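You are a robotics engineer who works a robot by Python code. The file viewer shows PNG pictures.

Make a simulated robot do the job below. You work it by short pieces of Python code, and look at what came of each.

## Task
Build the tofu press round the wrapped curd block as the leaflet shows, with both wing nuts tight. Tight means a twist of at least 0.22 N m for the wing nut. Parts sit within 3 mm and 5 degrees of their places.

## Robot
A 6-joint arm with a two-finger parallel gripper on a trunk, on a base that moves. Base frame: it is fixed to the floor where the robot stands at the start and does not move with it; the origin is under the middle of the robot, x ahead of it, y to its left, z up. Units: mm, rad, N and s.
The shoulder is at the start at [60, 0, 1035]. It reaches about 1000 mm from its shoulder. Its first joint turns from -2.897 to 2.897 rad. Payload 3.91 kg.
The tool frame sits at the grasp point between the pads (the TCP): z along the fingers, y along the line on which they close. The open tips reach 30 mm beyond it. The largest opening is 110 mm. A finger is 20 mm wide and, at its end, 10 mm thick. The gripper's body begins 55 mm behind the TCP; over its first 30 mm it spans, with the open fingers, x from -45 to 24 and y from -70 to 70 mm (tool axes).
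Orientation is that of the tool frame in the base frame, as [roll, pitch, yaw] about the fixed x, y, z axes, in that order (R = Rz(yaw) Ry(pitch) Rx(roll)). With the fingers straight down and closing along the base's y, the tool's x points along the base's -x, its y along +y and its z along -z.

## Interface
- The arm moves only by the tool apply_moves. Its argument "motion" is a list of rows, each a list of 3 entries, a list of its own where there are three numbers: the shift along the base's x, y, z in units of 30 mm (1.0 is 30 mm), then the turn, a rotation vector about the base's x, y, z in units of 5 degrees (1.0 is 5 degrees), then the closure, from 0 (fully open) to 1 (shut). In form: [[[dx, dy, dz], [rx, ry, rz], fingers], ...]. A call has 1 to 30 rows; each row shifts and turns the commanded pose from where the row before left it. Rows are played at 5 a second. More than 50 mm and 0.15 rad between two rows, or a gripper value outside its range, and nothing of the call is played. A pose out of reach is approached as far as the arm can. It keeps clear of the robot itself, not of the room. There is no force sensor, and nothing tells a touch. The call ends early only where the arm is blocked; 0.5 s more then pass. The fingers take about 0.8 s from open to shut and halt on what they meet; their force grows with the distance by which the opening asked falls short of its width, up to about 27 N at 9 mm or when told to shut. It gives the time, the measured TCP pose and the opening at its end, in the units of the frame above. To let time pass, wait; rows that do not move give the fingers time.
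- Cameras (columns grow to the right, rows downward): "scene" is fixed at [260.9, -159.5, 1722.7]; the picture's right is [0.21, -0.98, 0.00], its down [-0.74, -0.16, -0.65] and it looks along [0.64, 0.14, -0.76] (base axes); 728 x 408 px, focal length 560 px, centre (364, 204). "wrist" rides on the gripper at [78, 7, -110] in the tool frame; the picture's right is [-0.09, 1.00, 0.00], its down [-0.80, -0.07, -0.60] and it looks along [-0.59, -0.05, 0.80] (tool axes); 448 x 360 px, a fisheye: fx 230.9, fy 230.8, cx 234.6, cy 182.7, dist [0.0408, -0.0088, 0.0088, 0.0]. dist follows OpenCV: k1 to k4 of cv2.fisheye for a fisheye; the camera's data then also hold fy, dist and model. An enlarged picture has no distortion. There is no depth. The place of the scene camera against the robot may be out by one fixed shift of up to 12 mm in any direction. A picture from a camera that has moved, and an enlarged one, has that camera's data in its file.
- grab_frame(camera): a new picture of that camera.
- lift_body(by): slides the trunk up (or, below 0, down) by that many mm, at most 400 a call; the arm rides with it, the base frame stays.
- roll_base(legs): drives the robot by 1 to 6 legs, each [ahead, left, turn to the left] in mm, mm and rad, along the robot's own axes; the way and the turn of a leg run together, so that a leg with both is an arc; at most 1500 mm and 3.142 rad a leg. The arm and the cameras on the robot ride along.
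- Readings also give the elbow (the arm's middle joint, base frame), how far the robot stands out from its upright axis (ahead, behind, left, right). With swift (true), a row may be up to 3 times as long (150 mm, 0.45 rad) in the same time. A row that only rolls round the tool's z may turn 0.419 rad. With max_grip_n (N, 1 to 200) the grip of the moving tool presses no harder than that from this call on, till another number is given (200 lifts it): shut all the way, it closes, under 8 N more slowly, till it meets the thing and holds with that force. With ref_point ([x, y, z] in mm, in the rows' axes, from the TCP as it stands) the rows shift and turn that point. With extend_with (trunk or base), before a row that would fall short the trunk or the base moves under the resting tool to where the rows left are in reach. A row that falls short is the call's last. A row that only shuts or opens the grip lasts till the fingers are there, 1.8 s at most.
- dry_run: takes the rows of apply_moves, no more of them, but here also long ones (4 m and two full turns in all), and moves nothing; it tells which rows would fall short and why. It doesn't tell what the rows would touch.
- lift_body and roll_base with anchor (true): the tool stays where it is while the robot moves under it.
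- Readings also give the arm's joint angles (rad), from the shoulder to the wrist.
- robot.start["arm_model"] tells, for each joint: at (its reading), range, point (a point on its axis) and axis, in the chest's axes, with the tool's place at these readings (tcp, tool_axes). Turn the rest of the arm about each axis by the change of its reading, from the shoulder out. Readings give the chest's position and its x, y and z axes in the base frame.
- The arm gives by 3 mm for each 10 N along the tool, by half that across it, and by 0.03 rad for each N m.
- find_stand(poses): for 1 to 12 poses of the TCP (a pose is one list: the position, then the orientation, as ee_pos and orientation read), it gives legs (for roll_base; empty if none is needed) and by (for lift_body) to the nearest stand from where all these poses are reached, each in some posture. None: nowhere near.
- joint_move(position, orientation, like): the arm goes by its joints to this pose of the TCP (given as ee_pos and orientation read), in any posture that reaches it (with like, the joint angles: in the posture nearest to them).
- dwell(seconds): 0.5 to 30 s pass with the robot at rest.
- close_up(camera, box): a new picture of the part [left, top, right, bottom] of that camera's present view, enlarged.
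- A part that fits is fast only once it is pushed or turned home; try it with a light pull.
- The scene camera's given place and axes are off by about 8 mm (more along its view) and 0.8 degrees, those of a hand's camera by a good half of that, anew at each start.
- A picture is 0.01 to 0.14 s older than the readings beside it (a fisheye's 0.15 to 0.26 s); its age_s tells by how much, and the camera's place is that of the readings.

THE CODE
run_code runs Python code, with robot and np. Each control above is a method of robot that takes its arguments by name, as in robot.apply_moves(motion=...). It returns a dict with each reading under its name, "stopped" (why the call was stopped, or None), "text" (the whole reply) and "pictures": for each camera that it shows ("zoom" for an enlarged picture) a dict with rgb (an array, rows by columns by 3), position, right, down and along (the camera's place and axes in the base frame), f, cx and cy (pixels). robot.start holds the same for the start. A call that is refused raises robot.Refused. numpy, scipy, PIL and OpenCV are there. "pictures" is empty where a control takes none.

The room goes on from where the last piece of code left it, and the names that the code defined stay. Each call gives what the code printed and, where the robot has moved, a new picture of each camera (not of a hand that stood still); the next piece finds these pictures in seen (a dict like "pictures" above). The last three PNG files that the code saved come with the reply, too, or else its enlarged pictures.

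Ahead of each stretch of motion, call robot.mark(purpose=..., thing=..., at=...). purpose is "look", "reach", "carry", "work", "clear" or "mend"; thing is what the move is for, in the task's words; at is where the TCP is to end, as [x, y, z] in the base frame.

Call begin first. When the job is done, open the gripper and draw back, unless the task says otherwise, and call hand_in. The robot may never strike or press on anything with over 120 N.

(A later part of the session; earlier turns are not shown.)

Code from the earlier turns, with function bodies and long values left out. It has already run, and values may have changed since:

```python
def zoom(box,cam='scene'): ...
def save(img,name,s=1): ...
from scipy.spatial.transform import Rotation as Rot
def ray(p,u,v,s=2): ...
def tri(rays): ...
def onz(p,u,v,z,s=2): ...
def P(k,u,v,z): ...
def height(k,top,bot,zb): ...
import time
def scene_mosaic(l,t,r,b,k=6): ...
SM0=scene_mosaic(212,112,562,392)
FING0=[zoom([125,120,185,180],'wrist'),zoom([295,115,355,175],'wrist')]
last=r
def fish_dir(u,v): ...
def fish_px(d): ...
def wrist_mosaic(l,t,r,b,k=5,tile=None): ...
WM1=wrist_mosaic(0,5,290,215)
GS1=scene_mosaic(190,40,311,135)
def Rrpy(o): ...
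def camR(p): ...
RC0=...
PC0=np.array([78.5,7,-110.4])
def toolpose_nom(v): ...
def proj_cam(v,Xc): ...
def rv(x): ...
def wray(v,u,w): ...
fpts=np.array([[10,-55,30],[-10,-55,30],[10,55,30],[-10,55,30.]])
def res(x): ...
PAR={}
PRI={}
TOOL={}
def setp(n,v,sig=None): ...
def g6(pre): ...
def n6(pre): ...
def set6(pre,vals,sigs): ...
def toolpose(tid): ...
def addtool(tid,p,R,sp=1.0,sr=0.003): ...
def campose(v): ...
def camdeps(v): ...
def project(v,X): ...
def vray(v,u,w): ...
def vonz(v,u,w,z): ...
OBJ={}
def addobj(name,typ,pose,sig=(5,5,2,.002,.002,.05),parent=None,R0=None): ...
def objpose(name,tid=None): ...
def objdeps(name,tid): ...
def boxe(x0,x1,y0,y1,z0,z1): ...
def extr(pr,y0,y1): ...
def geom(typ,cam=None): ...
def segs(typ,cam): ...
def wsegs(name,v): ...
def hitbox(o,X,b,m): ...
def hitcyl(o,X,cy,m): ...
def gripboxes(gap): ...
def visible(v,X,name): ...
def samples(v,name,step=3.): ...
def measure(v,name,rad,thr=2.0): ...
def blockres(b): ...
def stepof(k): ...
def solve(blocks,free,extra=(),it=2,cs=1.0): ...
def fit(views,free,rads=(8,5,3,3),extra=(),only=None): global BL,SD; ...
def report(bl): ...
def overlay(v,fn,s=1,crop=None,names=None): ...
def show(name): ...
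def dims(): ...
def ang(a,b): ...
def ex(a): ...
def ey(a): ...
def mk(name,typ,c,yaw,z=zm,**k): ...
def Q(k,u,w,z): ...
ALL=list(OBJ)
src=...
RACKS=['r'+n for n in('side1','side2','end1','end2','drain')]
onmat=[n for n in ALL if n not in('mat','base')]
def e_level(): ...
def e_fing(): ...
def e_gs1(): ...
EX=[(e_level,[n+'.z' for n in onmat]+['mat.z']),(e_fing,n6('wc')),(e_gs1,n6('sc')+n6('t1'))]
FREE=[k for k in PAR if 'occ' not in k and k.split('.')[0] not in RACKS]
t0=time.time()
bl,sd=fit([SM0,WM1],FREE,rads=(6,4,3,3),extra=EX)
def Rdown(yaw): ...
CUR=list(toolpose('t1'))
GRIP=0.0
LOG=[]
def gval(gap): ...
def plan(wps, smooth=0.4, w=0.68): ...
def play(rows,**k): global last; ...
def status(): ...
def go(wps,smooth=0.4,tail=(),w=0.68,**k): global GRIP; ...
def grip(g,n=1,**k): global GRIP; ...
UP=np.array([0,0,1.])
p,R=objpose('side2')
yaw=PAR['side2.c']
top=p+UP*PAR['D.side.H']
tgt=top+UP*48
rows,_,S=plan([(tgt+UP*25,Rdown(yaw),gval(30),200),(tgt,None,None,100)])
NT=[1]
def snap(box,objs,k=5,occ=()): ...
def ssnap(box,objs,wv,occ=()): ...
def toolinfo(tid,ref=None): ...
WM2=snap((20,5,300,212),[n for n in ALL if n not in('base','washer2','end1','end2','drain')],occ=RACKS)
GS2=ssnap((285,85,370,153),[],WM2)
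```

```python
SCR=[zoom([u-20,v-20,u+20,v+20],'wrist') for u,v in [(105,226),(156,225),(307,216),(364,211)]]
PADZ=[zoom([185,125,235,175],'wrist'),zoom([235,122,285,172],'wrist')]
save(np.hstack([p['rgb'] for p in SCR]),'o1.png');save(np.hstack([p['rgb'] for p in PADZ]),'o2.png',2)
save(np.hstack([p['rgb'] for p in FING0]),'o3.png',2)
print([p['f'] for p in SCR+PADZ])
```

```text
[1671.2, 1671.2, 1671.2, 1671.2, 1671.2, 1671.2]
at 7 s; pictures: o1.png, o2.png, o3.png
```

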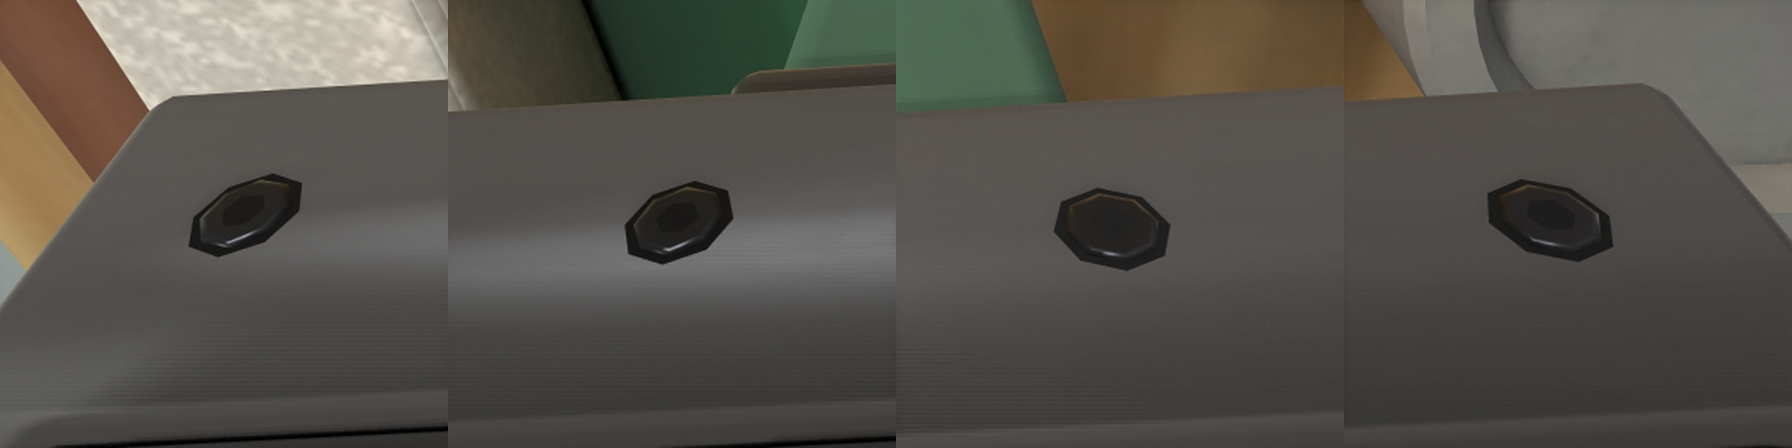

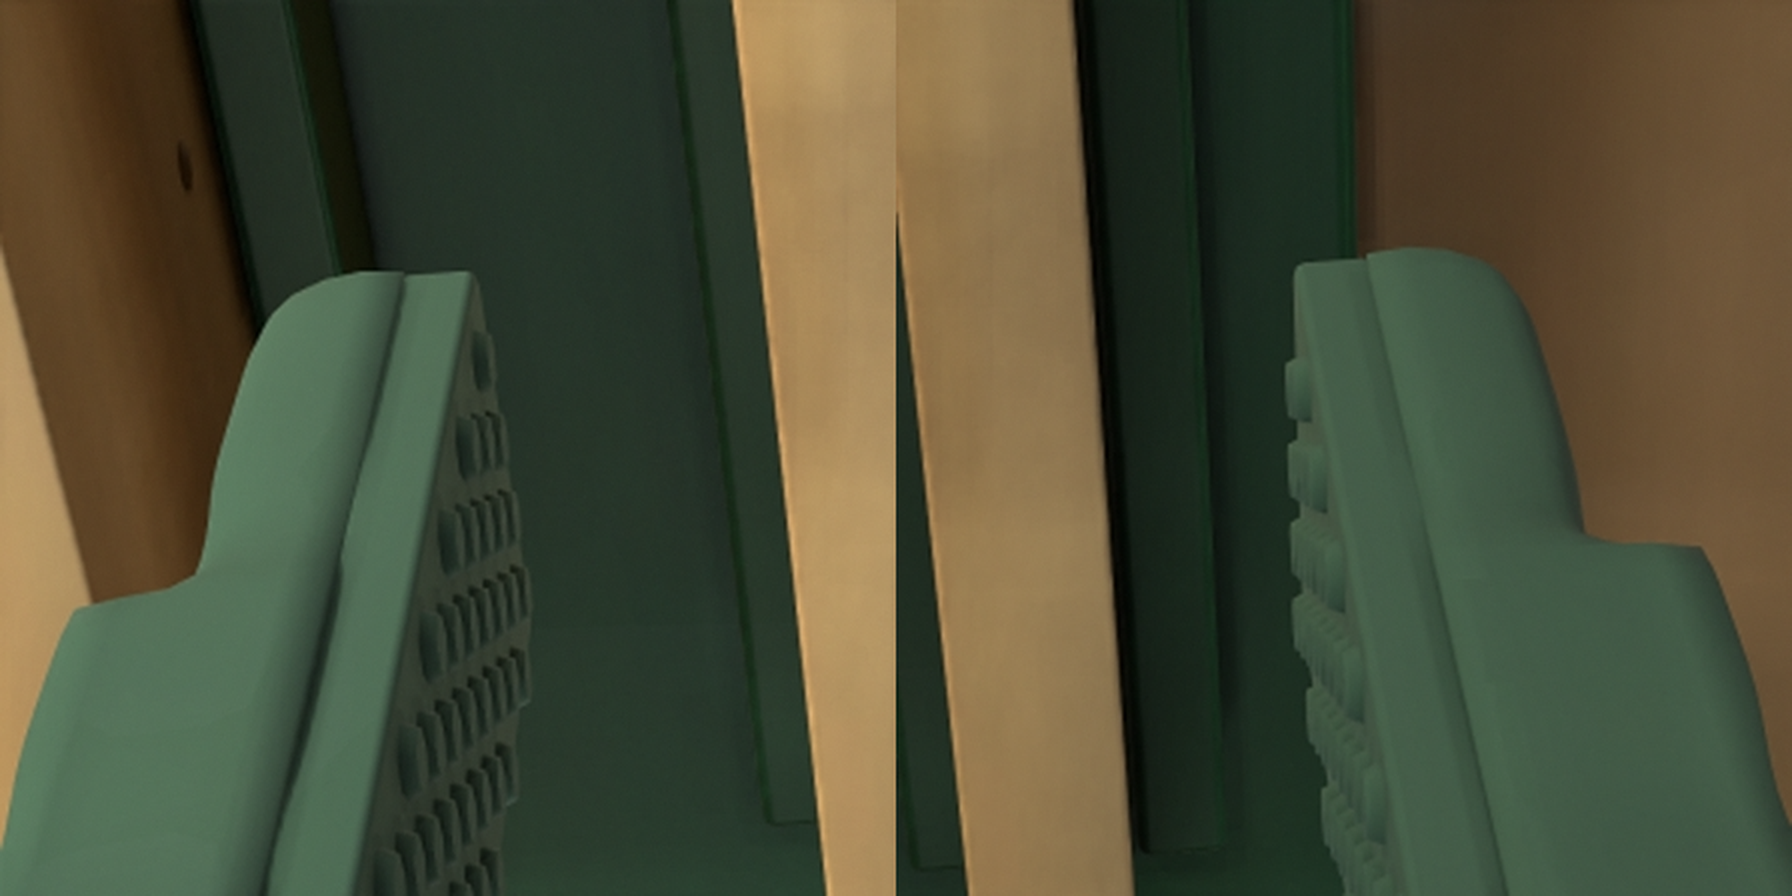

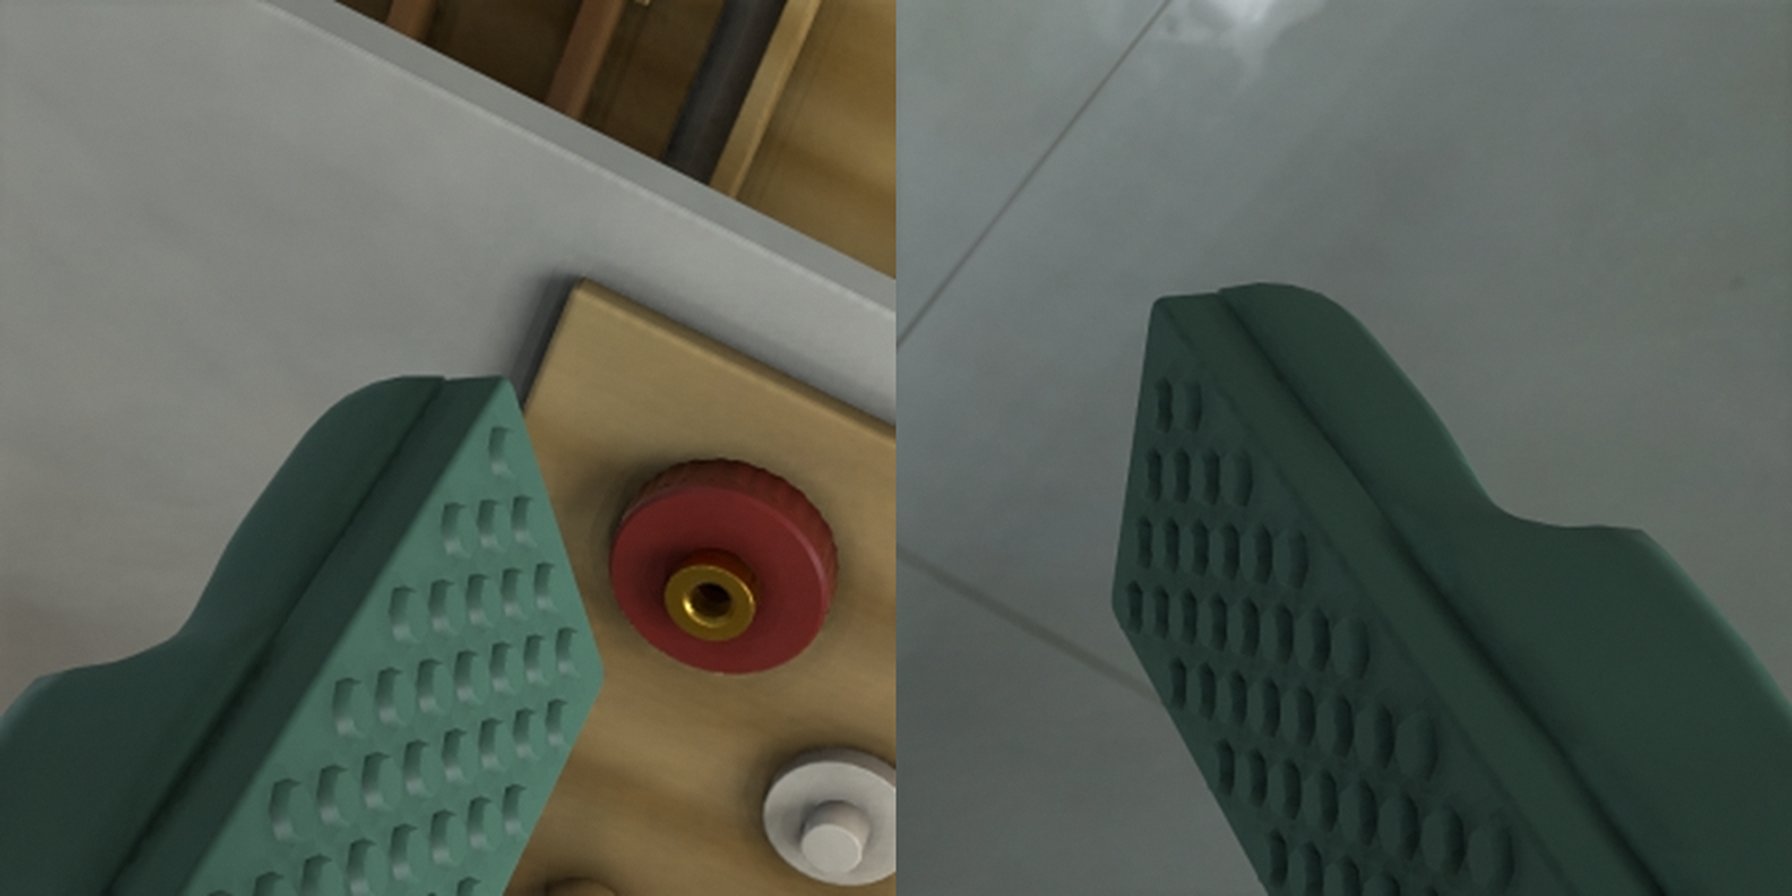

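```python
for k,(vv,sg) in dict(xs=(24,2),zs=(-62,10),y1=(22,10),y2=(41,10),px=(9.3,1),e=(.5,.5),tz=(29.6,.4)).items(): setp('D.g.'+k,vv,sg)
GD=[k for k in PAR if k.startswith('D.g.')]
G=lambda k:PAR['D.g.'+k]
def scr(s): return np.array([[s*G('xs'),y,G('zs')] for y in(-G('y2'),-G('y1'),G('y1'),G('y2'))])
def pad(sx,sy,gap): return np.array([sx*G('px'),sy*(gap/2+G('e')),G('tz')])
def wl(v,X):
    d=g6('wc');return proj_cam(v,(np.array(X)-PC0-d[:3])@(rv(d[3:])@RC0))
def e_fing():
    o=[(wl(p,X)-m)/1.0 for p,X,m in zip(SCR,scr(1),[(245.5,215),(679.5-448,222.5),(1112.5-896,229),(1550.5-1344,220.5)])]
    o+=[(wl(FING0[0],pad(1,-1,110))*2-(505,375))/4,(wl(FING0[0],pad(-1,-1,110))*2-(606,682))/4,(wl(FING0[1],pad(1,1,110))*2-(1154-896,298))/4,(wl(FING0[1],pad(-1,1,110))*2-(1111-896,606))/4]
    o+=[(wl(PADZ[0],pad(1,-1,30))*2-(473,271))/4,(wl(PADZ[1],pad(1,1,30))*2-(1295-896,264))/4]
    return np.concatenate(o)
def tw(tid,X): p,R=toolpose(tid);return np.array(X)@R.T+p
def e_gs1():
    return np.r_[(project(GS1,tw('t1',scr(1)))*2-[(812,565),(727,501),(528,352),(449,293)]).ravel()/1.5,(project(GS1,tw('t1',[pad(1,1,110),pad(-1,1,110)]))*2-[[586,718],[684,667]]).ravel()/2.5]
def e_gs2():
    return np.r_[(project(GS2,tw('t2',scr(-1)[[0,1,3]]))*3-[(643,581),(787,498),(1259,228)]).ravel()/2,(project(GS2,tw('t2',[pad(-1,1,30),pad(1,1,30),pad(-1,-1,30)]))*3-[[1011,903],[908,828],[812,1025]]).ravel()/3.5]
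EX=[(e_level,[n+'.z' for n in onmat]+['mat.z']),(e_fing,n6('wc')+GD),(e_gs1,n6('sc')+n6('t1')+GD),(e_gs2,n6('sc')+n6('t2')+GD)]
def allfree(): return [k for k in PAR if 'occ' not in k and k.split('.')[0] not in RACKS]
set6('t1',g6('t1'),[.7]*3+[.002]*3);PRI.update({k:(0,PRI[k][1]) for k in n6('t1')})
bl,sd=fit([SM0,WM1,WM2],allfree(),rads=(4,3,3,3),extra=EX)
report(bl)
def dims():
    for t in dict.fromkeys(k.split('.')[1] for k in PAR if k.startswith('D.') and 'occ' not in k): print(t,{k.split('.')[2]:round(float(PAR[k]),2) for k in PAR if k.startswith('D.'+t+'.')})
dims()
for n in ['sc','wc','t1','t2']+ALL: show(n)
print(e_fing(),e_gs1(),e_gs2(),sep='\n');toolinfo('t2');print([round(sd[k],4) for k in n6('wc')])
```

```text
s/bar n142 0.13 | s/washer1 n48 0.21 | s/washer2 n48 0.21 | s/nut1 n52 0.49 | s/nut2 n63 0.54 | s/lid n209 0.21 | s/side1 n209 0.22 | s/side2 n201 0.20 | s/drain n121 0.09 | s/end1 n168 0.15 | s/end2 n177 0.23 | s/base n594 0.35 | s/curd n106 0.31 | s/mat n61 0.17 | w/bar n122 0.14 | w/washer1 n48 0.38 | w/washer2 n45 0.14 | w/nut1 n48 0.22 | w/nut2 n62 0.65 | w/lid n179 0.20 | w/side1 n163 0.19 | w/side2 n176 0.23 | w/drain n120 0.20 | w/end1 n95 0.17 | w/end2 n43 0.16 | w/base n396 0.24 | w/curd n104 0.19 | w/mat n49 0.19 | w/bar n81 0.20 | w/washer1 n48 0.12 | w/nut1 n51 0.76 | w/nut2 n60 0.33 | w/lid n175 0.22 | w/side1 n111 0.41 | w/side2 n96 0.31 | w/curd n43 0.15 | w/mat n77 0.17
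mat {'L': 378.76, 'W': 278.92, 'H': 0.95, 'r': 1.63}
drain {'L': 110.2, 'W': 5.73, 'H': 58.39}
bar {'L': 238.86, 'W': 25.56, 'H': 13.71, 'S': 101.68, 'r': 4.97}
curd {'L': 105.33, 'W': 54.55, 'H': 47.64, 'r': 5.65}
lid {'L': 110.4, 'W': 58.31, 'H': 9.4, 'l': 78.86, 'w': 17.52, 'h': 17.91}
side {'L': 169.34, 'T': 9.85, 'H': 65.33, 'S': 61.77, 'w': 11.03, 'd': 29.56}
end {'L': 117.56, 'T': 9.88, 'H': 59.33, 'S': 35.95, 'w': 11.28, 'd': 30.18}
base {'L': 248.85, 'W': 158.95, 'H': 27.36, 'G': 35.94, 'l': 171.1, 'w': 11.44, 'd': 6.38, 'S': 101.72, 'R': 8.8, 'h1': 82.28, 'h2': 112.0, 'r': 3.88}
washer {'H': 1.39, 'R': 7.96, 'r': 4.29}
nut {'H': 9.75, 'R': 6.86, 'r': 4.41}
g {'xs': 22.99, 'zs': -63.53, 'y1': 25.13, 'y2': 45.84, 'px': 9.69, 'e': 0.71, 'tz': 30.06}
sc [-12.29  -2.49  -1.1 ] [-0.07 -0.39  0.45]
wc [-1.61 -0.72 -4.4 ] [ 0.23 -0.04 -0.24]
t1 [ 0.34 -0.32 -0.08] [ 0.   -0.05 -0.02]
t2 [-0.29  0.67 -1.1 ] [-0.03  0.08 -0.02]
bar [912.12 198.7  810.79] [-0.   -0.1  55.63]
washer1 [951.59 180.54 810.78] [ 0.01 -0.    0.  ]
washer2 [ 978.92 -100.25  810.78] [-0.   -0.01 -0.  ]
nut1 [984.94 220.3  810.76] [-0.   -0.01 -0.  ]
nut2 [1004.02   95.14  810.78] [0.02 0.   0.  ]
lid [1045.69  174.04  810.79] [-0.07 -0.03 66.41]
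side1 [1083.07  132.92  810.78] [-0.15 -0.02 55.61]
side2 [1124.11  104.78  810.78] [-0.04  0.01 55.59]
drain [913.73 -17.08 810.78] [-0.03 -0.   55.6 ]
end1 [987.32  -6.84 810.78] [-0.08  0.   55.52]
end2 [1028.47  -35.05  810.78] [-0.14  0.01 55.52]
base [ 811.4  -209.35  831.06] [-0.03  0.02 53.49]
curd [926.39 102.78 810.79] [-0.02  0.04 54.03]
mat [975.94  91.43 810.78] [ 0.01 -0.04 55.62]
[ 0.04  0.25 -0.13  0.13 -0.19 -0.02  0.27 -0.45  0.03  0.11 -0.76 -0.86  0.67 -0.16  0.7   0.64  1.04 -0.11 -0.67 -0.01]
[-0.11 -0.98  0.08 -0.48  0.34 -0.03  0.23 -0.11  0.17 -0.38 -0.23 -0.38]
[ 0.26  0.23 -0.42  0.87 -0.71  0.83 -0.06  0.42 -0.43 -0.44  0.35 -0.33]
t2 vis [1122.56  104.98  925.56] vis-cmd [-0.71 -0.29  2.2 ] [-0.36  0.3   0.06]  camread-cmd [-0.42 -0.95  3.3 ] [-0.34  0.22  0.08]
[np.float64(0.2091), np.float64(0.0886), np.float64(0.5286), np.float64(0.0006), np.float64(0.001), np.float64(0.0008)]
at 7 s; pictures: none, as the robot has not moved
```

```python
def sync(v): CUR[:]=list(toolpose(v['tid']))
sync(WM2)
p,R=objpose('side2');yaw=PAR['side2.c'];top=p+UP*PAR['D.side.H']
go([(top+UP*25,Rdown(yaw),gval(24),100),(top,None,gval(18),80)],tail=[1.0])
WM3=snap((60,0,330,212),['side1','side2','lid','nut1','nut2','washer1','curd','bar','mat'],occ=RACKS)
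WM3['objs']=['side1','lid','nut1','nut2','washer1','curd','bar'];WM3['occ']=RACKS+['side2']
fit([WM3],n6(WM3['tid']),rads=(16,8,4,3));report(BL);toolinfo(WM3['tid'])
WM3['objs']+=['side2'];overlay(WM3,'o2.png')
```

```text
t 9.3 ee [1124.   105.4  873.8] ee-cmd [-0.11  0.62 -2.3 ] rot [ 0.1  -0.25 -0.13] gap 9.5 q [-0.497, 1.059, 0.0, 0.981, 0.003, 1.093, 2.084]
w/side1 n114 0.46 | w/lid n158 0.28 | w/nut1 n5 1.02 | w/nut2 n4 2.04 | w/washer1 n48 0.11 | w/curd n21 0.17 | w/bar n5 0.39
t3 vis [1121.55  103.73  875.89] vis-cmd [-2.55 -1.05 -0.21] [ 0.28 -0.28 -0.16]  camread-cmd [-1.09 -0.94 -1.81] [ 0.35 -0.39 -0.1 ]
at 9 s; pictures: scene, wrist, o2.png
```

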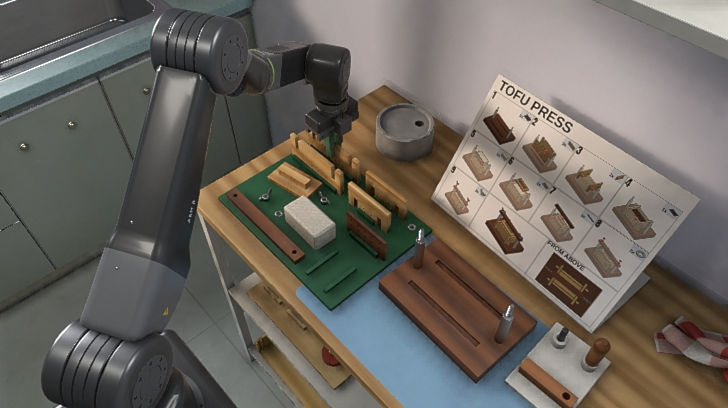

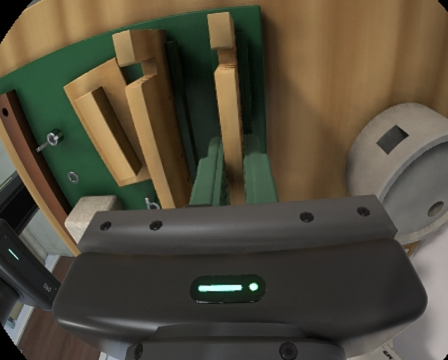

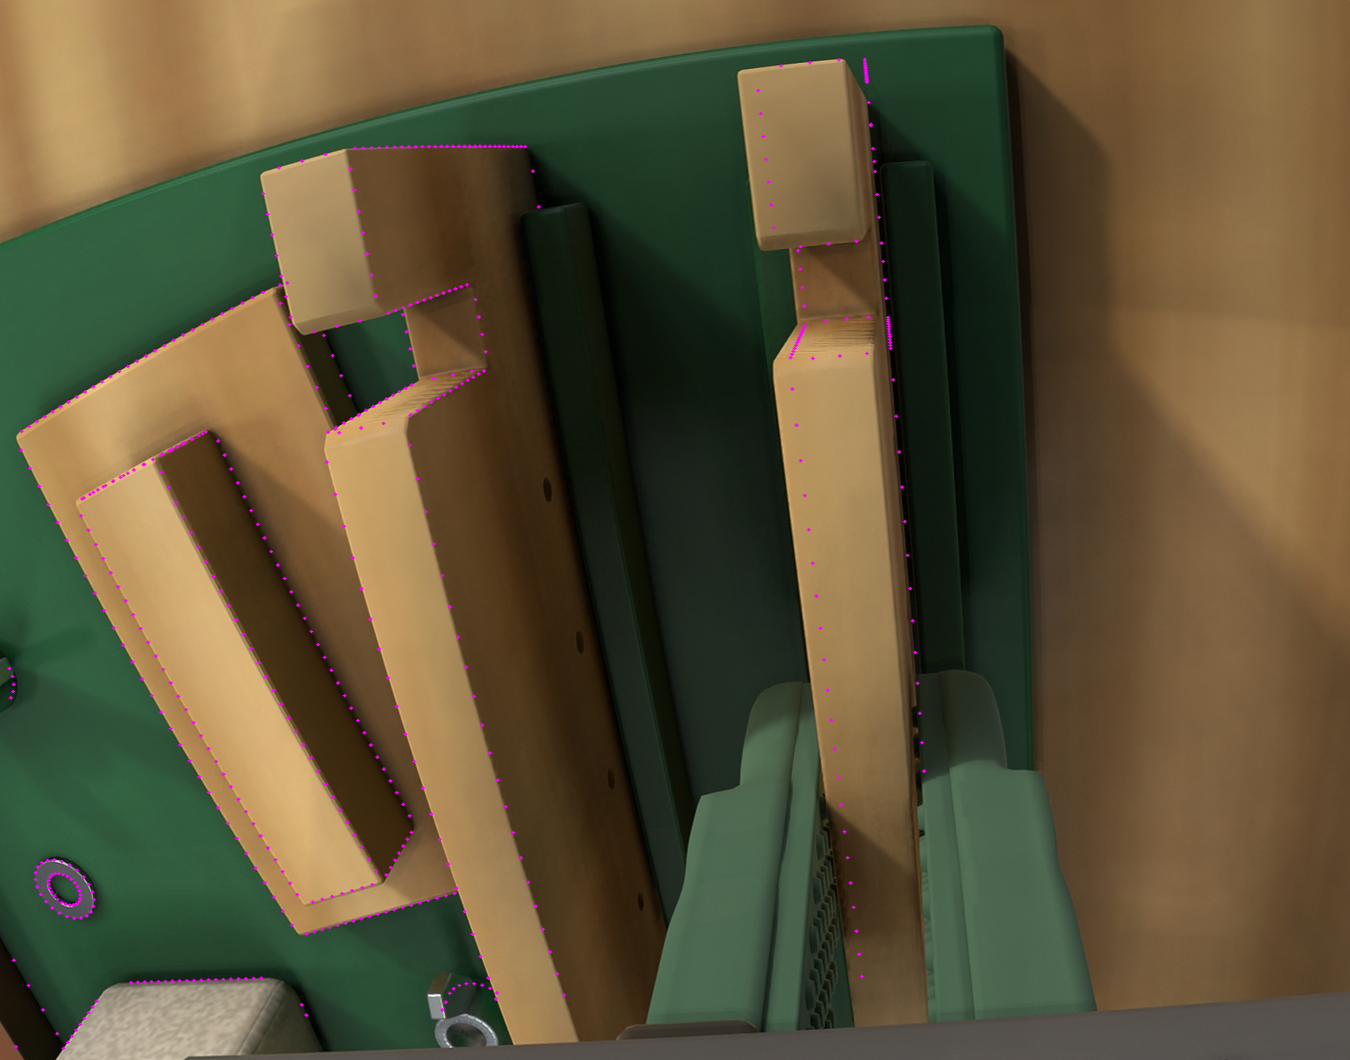

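```python
def attach(name,tid,sig=(2,1,2,.01,.02,.01),center=True):
    p,R=objpose(name,tid);pt,Rt=toolpose(tid);pl=Rt.T@(p-pt);Rl=Rt.T@R
    addobj(name,OBJ[name]['typ'],list(pl)+[0,0,0],sig=sig,parent='tool',R0=Rl)
def detach(name,p,R,sig=(2,2,2,.02,.02,.02),parent=None):
    addobj(name,OBJ[name]['typ'],list(p)+list(Rot.from_matrix(R).as_euler('xyz')),sig=sig,parent=parent)
def inhand(name):
    d=g6(name);return d[:3],OBJ[name]['R0']@Rrpy(d[3:])
def toolfor(name,p,R):
    pl,Rl=inhand(name);Rt=R@Rl.T;return p-Rt@pl,Rt
def inbase(name,tid=None):
    p,R=objpose(name,tid);pb,Rb=objpose('base');return Rb.T@(p-pb),np.degrees(Rot.from_matrix(Rb.T@R).as_euler('xyz'))
def basept(x,y,z): pb,Rb=objpose('base');return pb+Rb@np.array([x,y,z],float)
def baseR(a=0): return Rrpy([0,0,PAR['base.c']+a])
attach('side2','t3');PAR['side2.y']=0;PRI['side2.y']=(0,.3)
fit([WM3],n6('side2'),rads=(10,6,3,3),only=['side2']);report(BL);show('side2');print(inhand('side2'))
Gv=PAR['D.base.G']
pt,Rt=toolfor('side2',basept(0,-Gv,7),baseR())
c0=CUR[0].copy()
robot.mark(purpose='carry',thing='side wall',at=(pt-UP*13).tolist())
go([(c0+UP*20,None,None,70),(c0+UP*100,None,None,170),(pt+UP*72,Rt,None,220),(pt+UP*20,None,None,130),(pt,None,None,60)])
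```

```text
w/side2 n83 0.45
side2 [ 1.65  1.   65.24] [-1.27  0.12 -0.09]
(array([ 1.65,  1.  , 65.24]), array([[ 1.  , -0.  ,  0.01],
       [-0.  , -1.  , -0.02],
       [ 0.01,  0.02, -1.  ]]))
t 14.4 ee [ 840.8 -232.   902.3] ee-cmd [ 1.52  0.79 -1.01] rot [ 0.25 -0.33  0.05] gap 9.5 q [0.211, 0.895, 0.0, 1.236, 0.016, 1.031, 1.403]
at 14 s; pictures: scene, wrist
```

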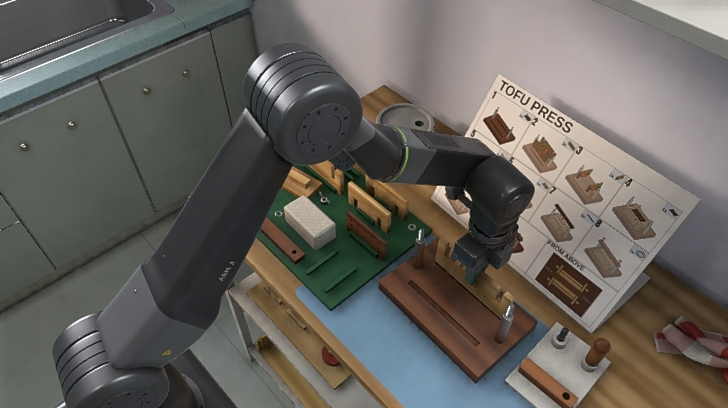

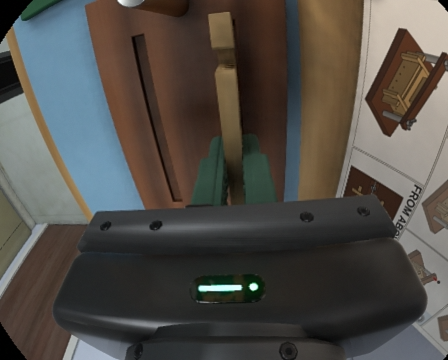

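```python
WM4=snap((80,0,300,212),['base','side2'])
SM4=ssnap((400,222,521,352),['base','side2'],WM4)
fit([WM4],n6(WM4['tid']),rads=(16,8,4),only=['base'])
PRI['side2.a']=(0,.02);PRI['side2.y']=(0,1)
fit([WM4,SM4],n6(WM4['tid'])+n6('side2'),rads=(8,5,3,3));report(BL);toolinfo(WM4['tid']);show('side2')
print(inbase('side2',WM4['tid']),-Gv)
overlay(WM4,'o2.png');overlay(SM4,'o1.png',1.6)
```

```text
w/base n200 0.52 | w/side2 n84 0.29 | s/base n391 0.40 | s/side2 n166 0.36
t4 vis [ 838.29 -232.64  903.18] vis-cmd [-0.99  0.15 -0.13] [ 0.18 -0.39  0.13]  camread-cmd [0.26 1.2  0.37] [ 0.4  -0.43  0.05]
side2 [ 2.13  0.17 64.6 ] [-0.17 -0.25 -0.06]
(array([  0.42, -34.46,   7.55]), array([ 0.93, -0.77,  0.15])) -35.943617408063986
at 14 s; pictures: o2.png, o1.png
```

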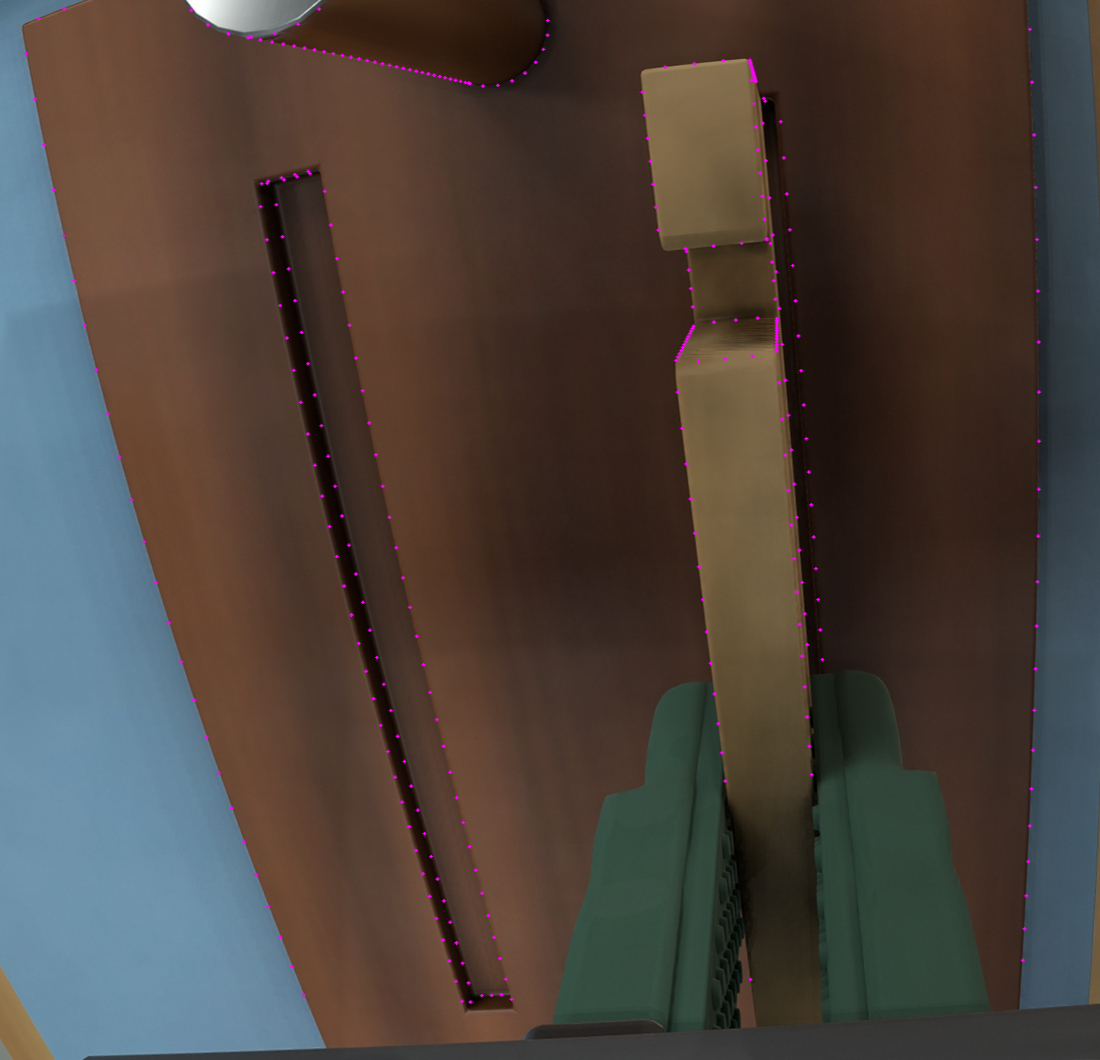

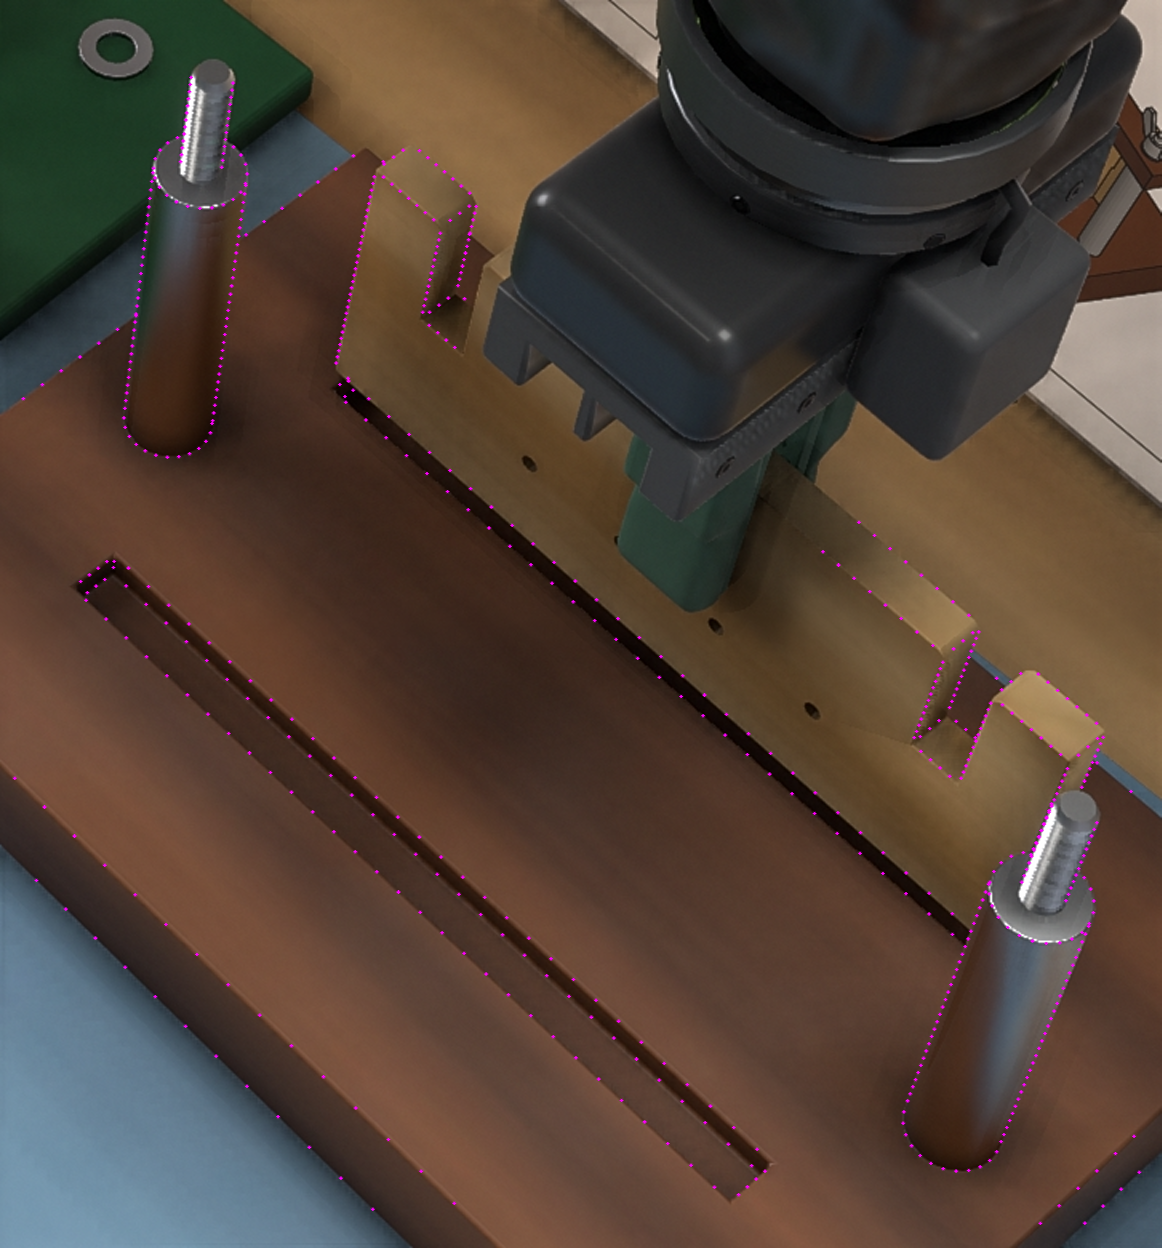

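```python
sync(WM4)
pt,Rt=toolfor('side2',basept(0,-Gv,0.5),baseR())
go([(pt+UP*4,Rt,None,20),(pt,None,None,20)],smooth=.2)
def check(name,wbox=(80,0,300,212),sbox=(400,222,521,352),stat=['base'],occ=(),first=(10,5,3)):
    w=snap(wbox,stat+[name],occ=occ);vs=[w]
    if sbox: vs.append(ssnap(sbox,stat+[name],w,occ=occ))
    p,R=TOOL[w['tid']];d=np.r_[CUR[0]-p,Rot.from_matrix(CUR[1]@R.T).as_rotvec()]*.5
    for k,vv in zip(n6(w['tid']),d): PAR[k]=vv
    fit([w],n6(w['tid']),rads=(18,)+first,only=stat)
    fit(vs,n6(w['tid'])+n6(name),rads=(8,5,3,3));report(BL);toolinfo(w['tid']);show(name)
    print('in base',inbase(name,w['tid']));return vs
V5=check('side2')
```

```text
t 15.3 ee [ 840.7 -232.4  894.2] ee-cmd [ 1.8   0.18 -1.97] rot [ 0.08  0.18 -0.33] gap 9.5 q [0.208, 0.901, 0.0, 1.251, 0.002, 0.993, 1.421]
w/base n183 0.77 | w/side2 n73 0.28 | s/base n389 0.41 | s/side2 n154 0.22
t5 vis [ 838.68 -232.7   896.63] vis-cmd [-0.23 -0.12  0.46] [ 0.24  0.07 -0.28]  camread-cmd [ 1.14 -0.54 -1.02] [ 0.33  0.2  -0.3 ]
side2 [ 1.81  0.17 64.59] [-0.18  0.06 -0.05]
in base (array([ -0.37, -35.62,   0.98]), array([ 0.22,  0.13, -0.27]))
at 15 s; pictures: scene, wrist, 116_zoom.png, 117_zoom.png, 118_zoom.png
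```

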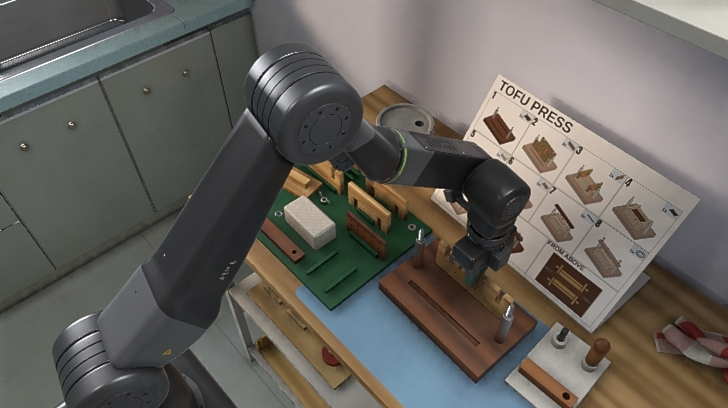

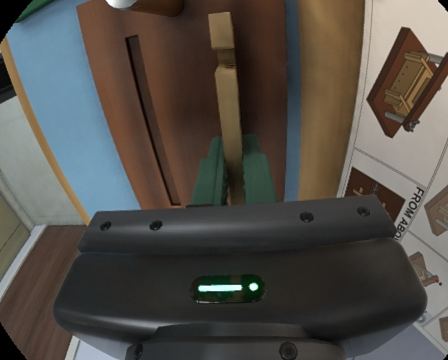

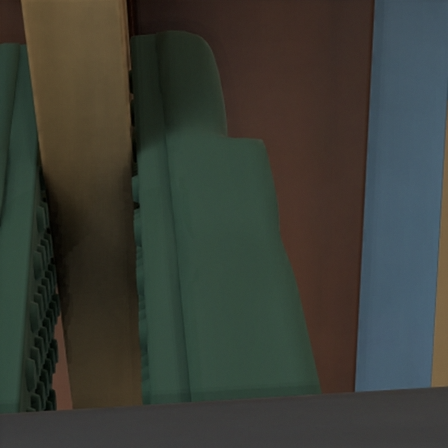

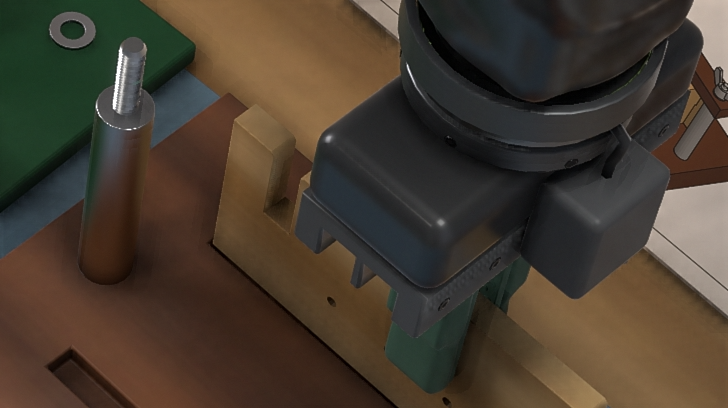

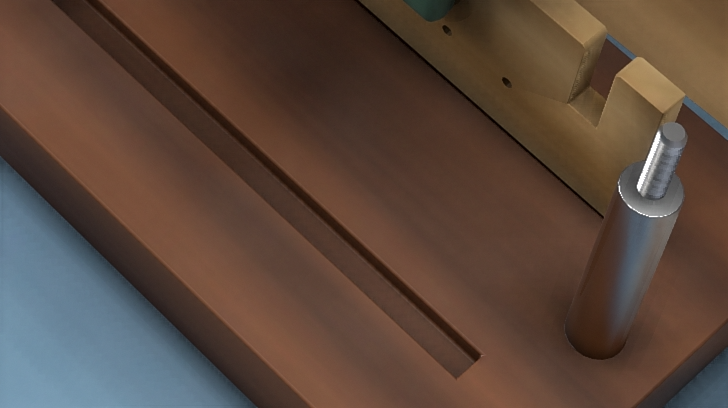

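```python
sync(V5[0])
pt,Rt=toolfor('side2',basept(0,-Gv,-6.4),baseR())
robot.mark(purpose='work',thing='side wall',at=pt.tolist())
go([(pt+UP*5,Rt,None,15),(pt-UP*7.5,None,None,20)],smooth=.2)
V6=check('side2')
overlay(V6[1],'o1.png',1)
```

```text
t 16.3 ee [ 841.5 -233.5  889.1] ee-cmd [ 2.61 -0.89  7.35] rot [-0.23  0.18 -0.2 ] gap 9.5 q [0.208, 0.915, 0.0, 1.248, 0.003, 0.983, 1.417]
w/base n169 0.69 | w/side2 n74 0.29 | s/base n398 0.42 | s/side2 n122 0.21
t6 vis [ 839.18 -232.45  890.24] vis-cmd [0.29 0.17 8.49] [-0.02  0.06 -0.18]  camread-cmd [0.51 0.11 8.29] [ 0.02  0.18 -0.11]
side2 [ 1.9   0.12 64.43] [-0.1  -0.06 -0.03]
in base (array([  0.33, -36.  ,  -5.26]), array([ 0.14, -0.09, -0.16]))
at 16 s; pictures: scene, wrist, o1.png
```

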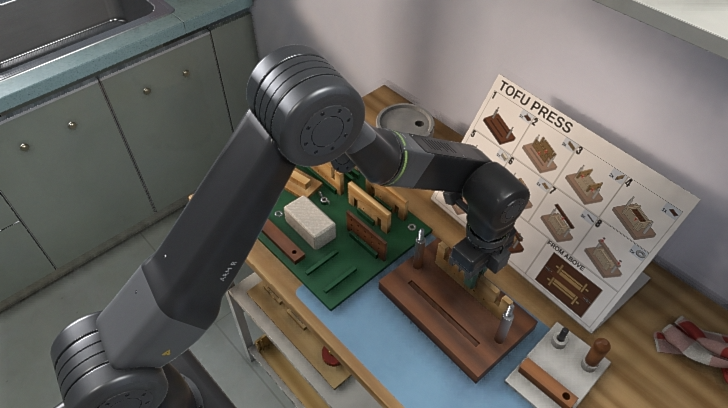

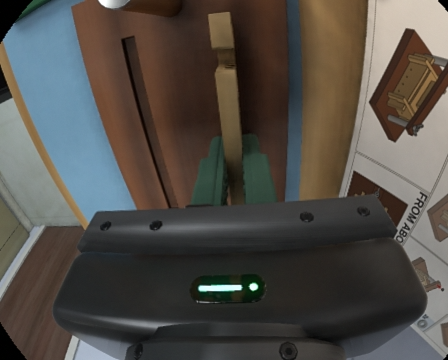

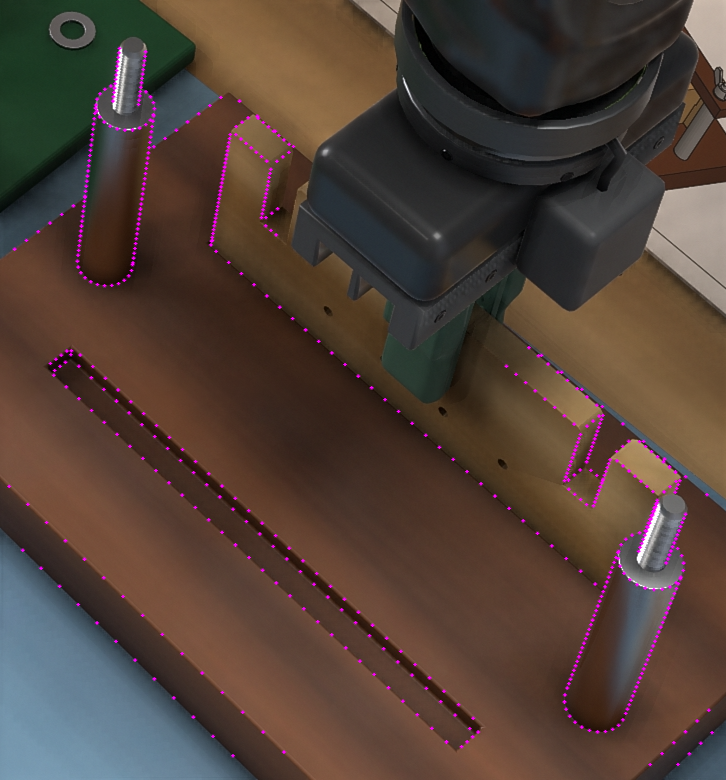

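```python
zrest=toolpose(V6[0]['tid'])[0][2]
c=CUR[0].copy()
go([(np.r_[c[:2],zrest-3],None,None,30)],smooth=0.01)
if last['ee_pos'][2]<zrest+1.5:
    go([(np.r_[c[:2],zrest+2.2],None,None,30)],smooth=0.01)
V7=check('side2')
save(V7[1]['rgb'][::2,::2],'o1.png')
```

```text
t 16.8 ee [ 841.6 -233.5  889.1] ee-cmd [ 2.71 -0.89  1.86] rot [-0.16  0.27 -0.2 ] gap 9.5 q [0.208, 0.913, 0.0, 1.248, 0.003, 0.986, 1.417]
t 17.3 ee [ 841.9 -233.5  889.3] ee-cmd [ 3.01 -0.89 -3.14] rot [ 0.04  0.26 -0.03] gap 9.5 q [0.206, 0.911, 0.0, 1.25, 0.003, 0.988, 1.417]
w/base n167 0.92 | w/side2 n75 0.33 | s/base n398 0.43 | s/side2 n129 0.22
t7 vis [ 839.51 -232.56  890.2 ] vis-cmd [ 0.62  0.05 -2.24] [ 0.05  0.23 -0.05]  camread-cmd [ 0.94  0.59 -2.72] [0.15 0.43 0.09]
side2 [ 1.98  0.06 64.26] [-0.01 -0.13 -0.04]
in base (array([  0.46, -36.07,  -5.12]), array([ 0.41, -0.12, -0.03]))
at 17 s; pictures: scene, wrist, o1.png
```

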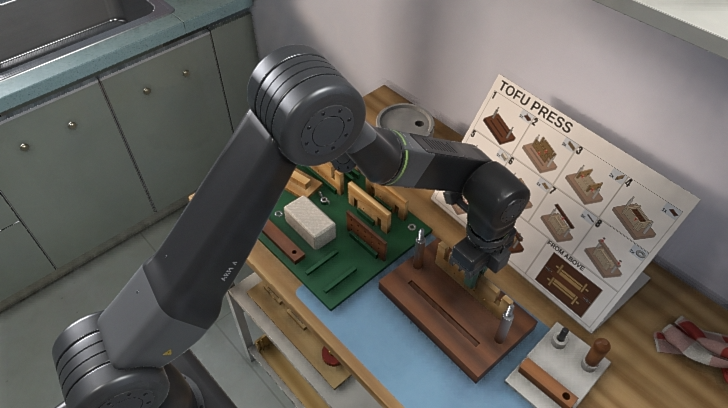

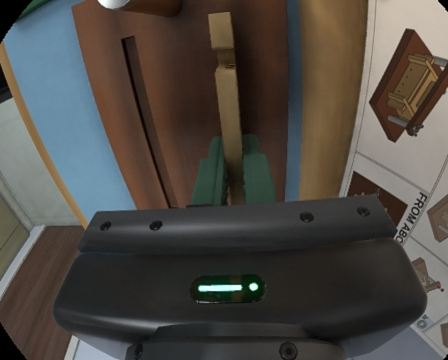

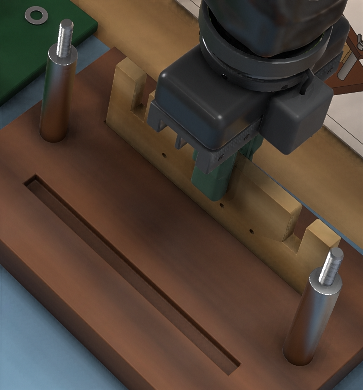

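```python
a=zoom([108,20,158,70],'wrist');b=zoom([150,165,200,215],'wrist');c=zoom([205,0,255,50],'wrist')
save(np.hstack([np.clip((q['rgb']/255.)**.6*255,0,255) for q in(a,b,c)]),'o1.png',1.2)
```

```text
at 17 s; pictures: o1.png
```

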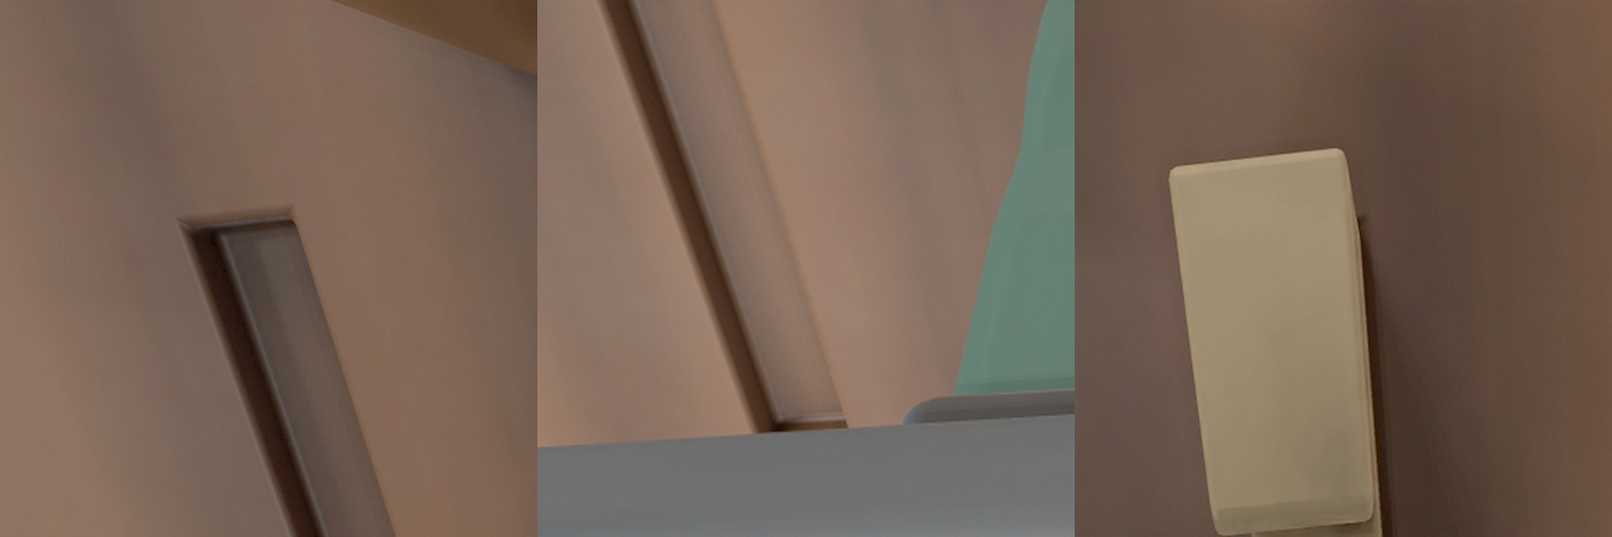

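```python
src=src.replace("for s in(-1,1): E+=boxe(-l,l,s*G-w,s*G+w,-d,0)","for s in(-1,1): E+=boxe(-l,l,s*G-w,s*G+w,-d,-D('cz'))")
src=src.replace("B=[(-L,L,-W,W,-H,-d),(-L,-l,-W,W,-H,0),(l,L,-W,W,-H,0),(-L,L,-W,-G-w,-H,0),(-L,L,G+w,W,-H,0),(-L,L,-G+w,G-w,-H,0)]",
"B=[(-L,L,-W,W,-H,-d)]\n        for c,z in((0,-D('cz')),(1.5,0)): B+=[(-L,-l-c,-W,W,-H,z),(l+c,L,-W,W,-H,z),(-L,L,-W,-G-w-c,-H,z),(-L,L,G+w+c,W,-H,z),(-L,L,-G+w+c,G-w-c,-H,z)]")
exec(src)
def dims():
    for t in dict.fromkeys(k.split('.')[1] for k in PAR if k.startswith('D.') and 'occ' not in k): print(t,{k.split('.')[2]:round(float(PAR[k]),2) for k in PAR if k.startswith('D.'+t+'.')})
setp('D.base.cz',.7,.5);setp('D.base.w',11,1);setp('D.base.d',6,1)
addobj('side2_0','side',[1124.11,104.78,810.78,0,0,np.radians(55.59)],sig=(5,5,2,.02,.002,.05))
for v in(SM0,WM1,WM2): v['objs']=[('side2_0' if n=='side2' else n) for n in v['objs'] if n!='mat']
onmat=[('side2_0' if n=='side2' else n) for n in onmat];EX[0]=(e_level,[n+'.z' for n in onmat]+['mat.z'])
VIEWS=[SM0,WM1,WM2,WM3,WM4,SM4]+V5+V6+V7
t0=time.time()
bl,sd=fit(VIEWS,allfree(),rads=(4,3,3),extra=EX);print(time.time()-t0)
report([b for b in bl if b['name'] in('base','side2')]);dims()
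for n in ['sc','wc','base','side1','side2']: show(n)
for t in ['t3','t4','t5','t6','t7']: print(t,g6(t)[:3],np.degrees(g6(t)[3:]),inbase('side2',t))
print(objpose('side2','t3')[0],PAR['mat.z'])
```

```text
9.309006452560425
s/base n593 0.33 | w/base n397 0.27 | w/side2 n67 1.33 | w/base n200 0.66 | w/side2 n76 0.42 | s/base n391 0.32 | s/side2 n166 0.25 | w/base n182 0.87 | w/side2 n75 0.36 | s/base n390 0.33 | s/side2 n153 0.31 | w/base n168 0.83 | w/side2 n75 0.39 | s/base n398 0.35 | s/side2 n122 0.28 | w/base n174 0.98 | w/side2 n75 0.43 | s/base n397 0.37 | s/side2 n130 0.21
mat {'L': 374.85, 'W': 274.75, 'H': 6.0, 'r': 1.5}
drain {'L': 110.21, 'W': 5.73, 'H': 58.42}
bar {'L': 238.88, 'W': 25.54, 'H': 13.76, 'S': 101.69, 'r': 4.97}
curd {'L': 105.39, 'W': 54.62, 'H': 47.69, 'r': 5.75}
lid {'L': 110.39, 'W': 58.22, 'H': 9.47, 'l': 78.98, 'w': 17.55, 'h': 17.89}
side {'L': 169.33, 'T': 9.86, 'H': 65.37, 'S': 61.75, 'w': 11.05, 'd': 29.58}
end {'L': 117.57, 'T': 9.87, 'H': 59.32, 'S': 35.95, 'w': 11.27, 'd': 30.18}
base {'L': 248.7, 'W': 158.78, 'H': 27.69, 'G': 35.95, 'l': 171.11, 'w': 11.4, 'd': 6.69, 'S': 101.74, 'R': 8.77, 'h1': 82.04, 'h2': 111.98, 'r': 3.79, 'cz': 0.25}
washer {'H': 1.42, 'R': 7.96, 'r': 4.3}
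nut {'H': 9.81, 'R': 6.87, 'r': 4.41}
g {'xs': 23.0, 'zs': -63.67, 'y1': 25.14, 'y2': 45.87, 'px': 9.69, 'e': 0.72, 'tz': 29.93}
sc [-11.39  -3.4   -1.54] [-0.03 -0.39  0.5 ]
wc [-1.54 -0.75 -4.55] [ 0.21 -0.07 -0.25]
base [ 812.13 -209.24  831.01] [ 0.    0.03 53.52]
side1 [1083.56  133.26  810.54] [-0.11 -0.05 55.67]
side2 [ 1.97  0.2  64.38] [-0.14 -0.08 -0.03]
t3 [-0.97  0.17  1.28] [-0.03  0.08 -0.04] (array([438.62, -63.13, -19.53]), array([-0.19, -0.14,  2.08]))
t4 [-0.59 -0.92 -0.97] [-0.15  0.06  0.03] (array([  0.27, -34.38,   7.37]), array([ 0.97, -0.65,  0.1 ]))
t5 [-0.61  0.56  1.  ] [-0.06 -0.06  0.06] (array([ -0.21, -35.58,   0.77]), array([ 0.29, -0.  , -0.24]))
t6 [ 0.57  0.17 -0.24] [ 0.02 -0.05 -0.04] (array([  0.42, -36.02,  -5.58]), array([ 0.16, -0.12, -0.15]))
t7 [ 0.51 -0.49  0.1 ] [ 0.   -0.12 -0.11] (array([  0.49, -36.19,  -5.54]), array([ 0.36, -0.12, -0.03]))
[1123.67  105.88  811.21] 810.5288678834481
at 17 s; pictures: none, as the robot has not moved
```

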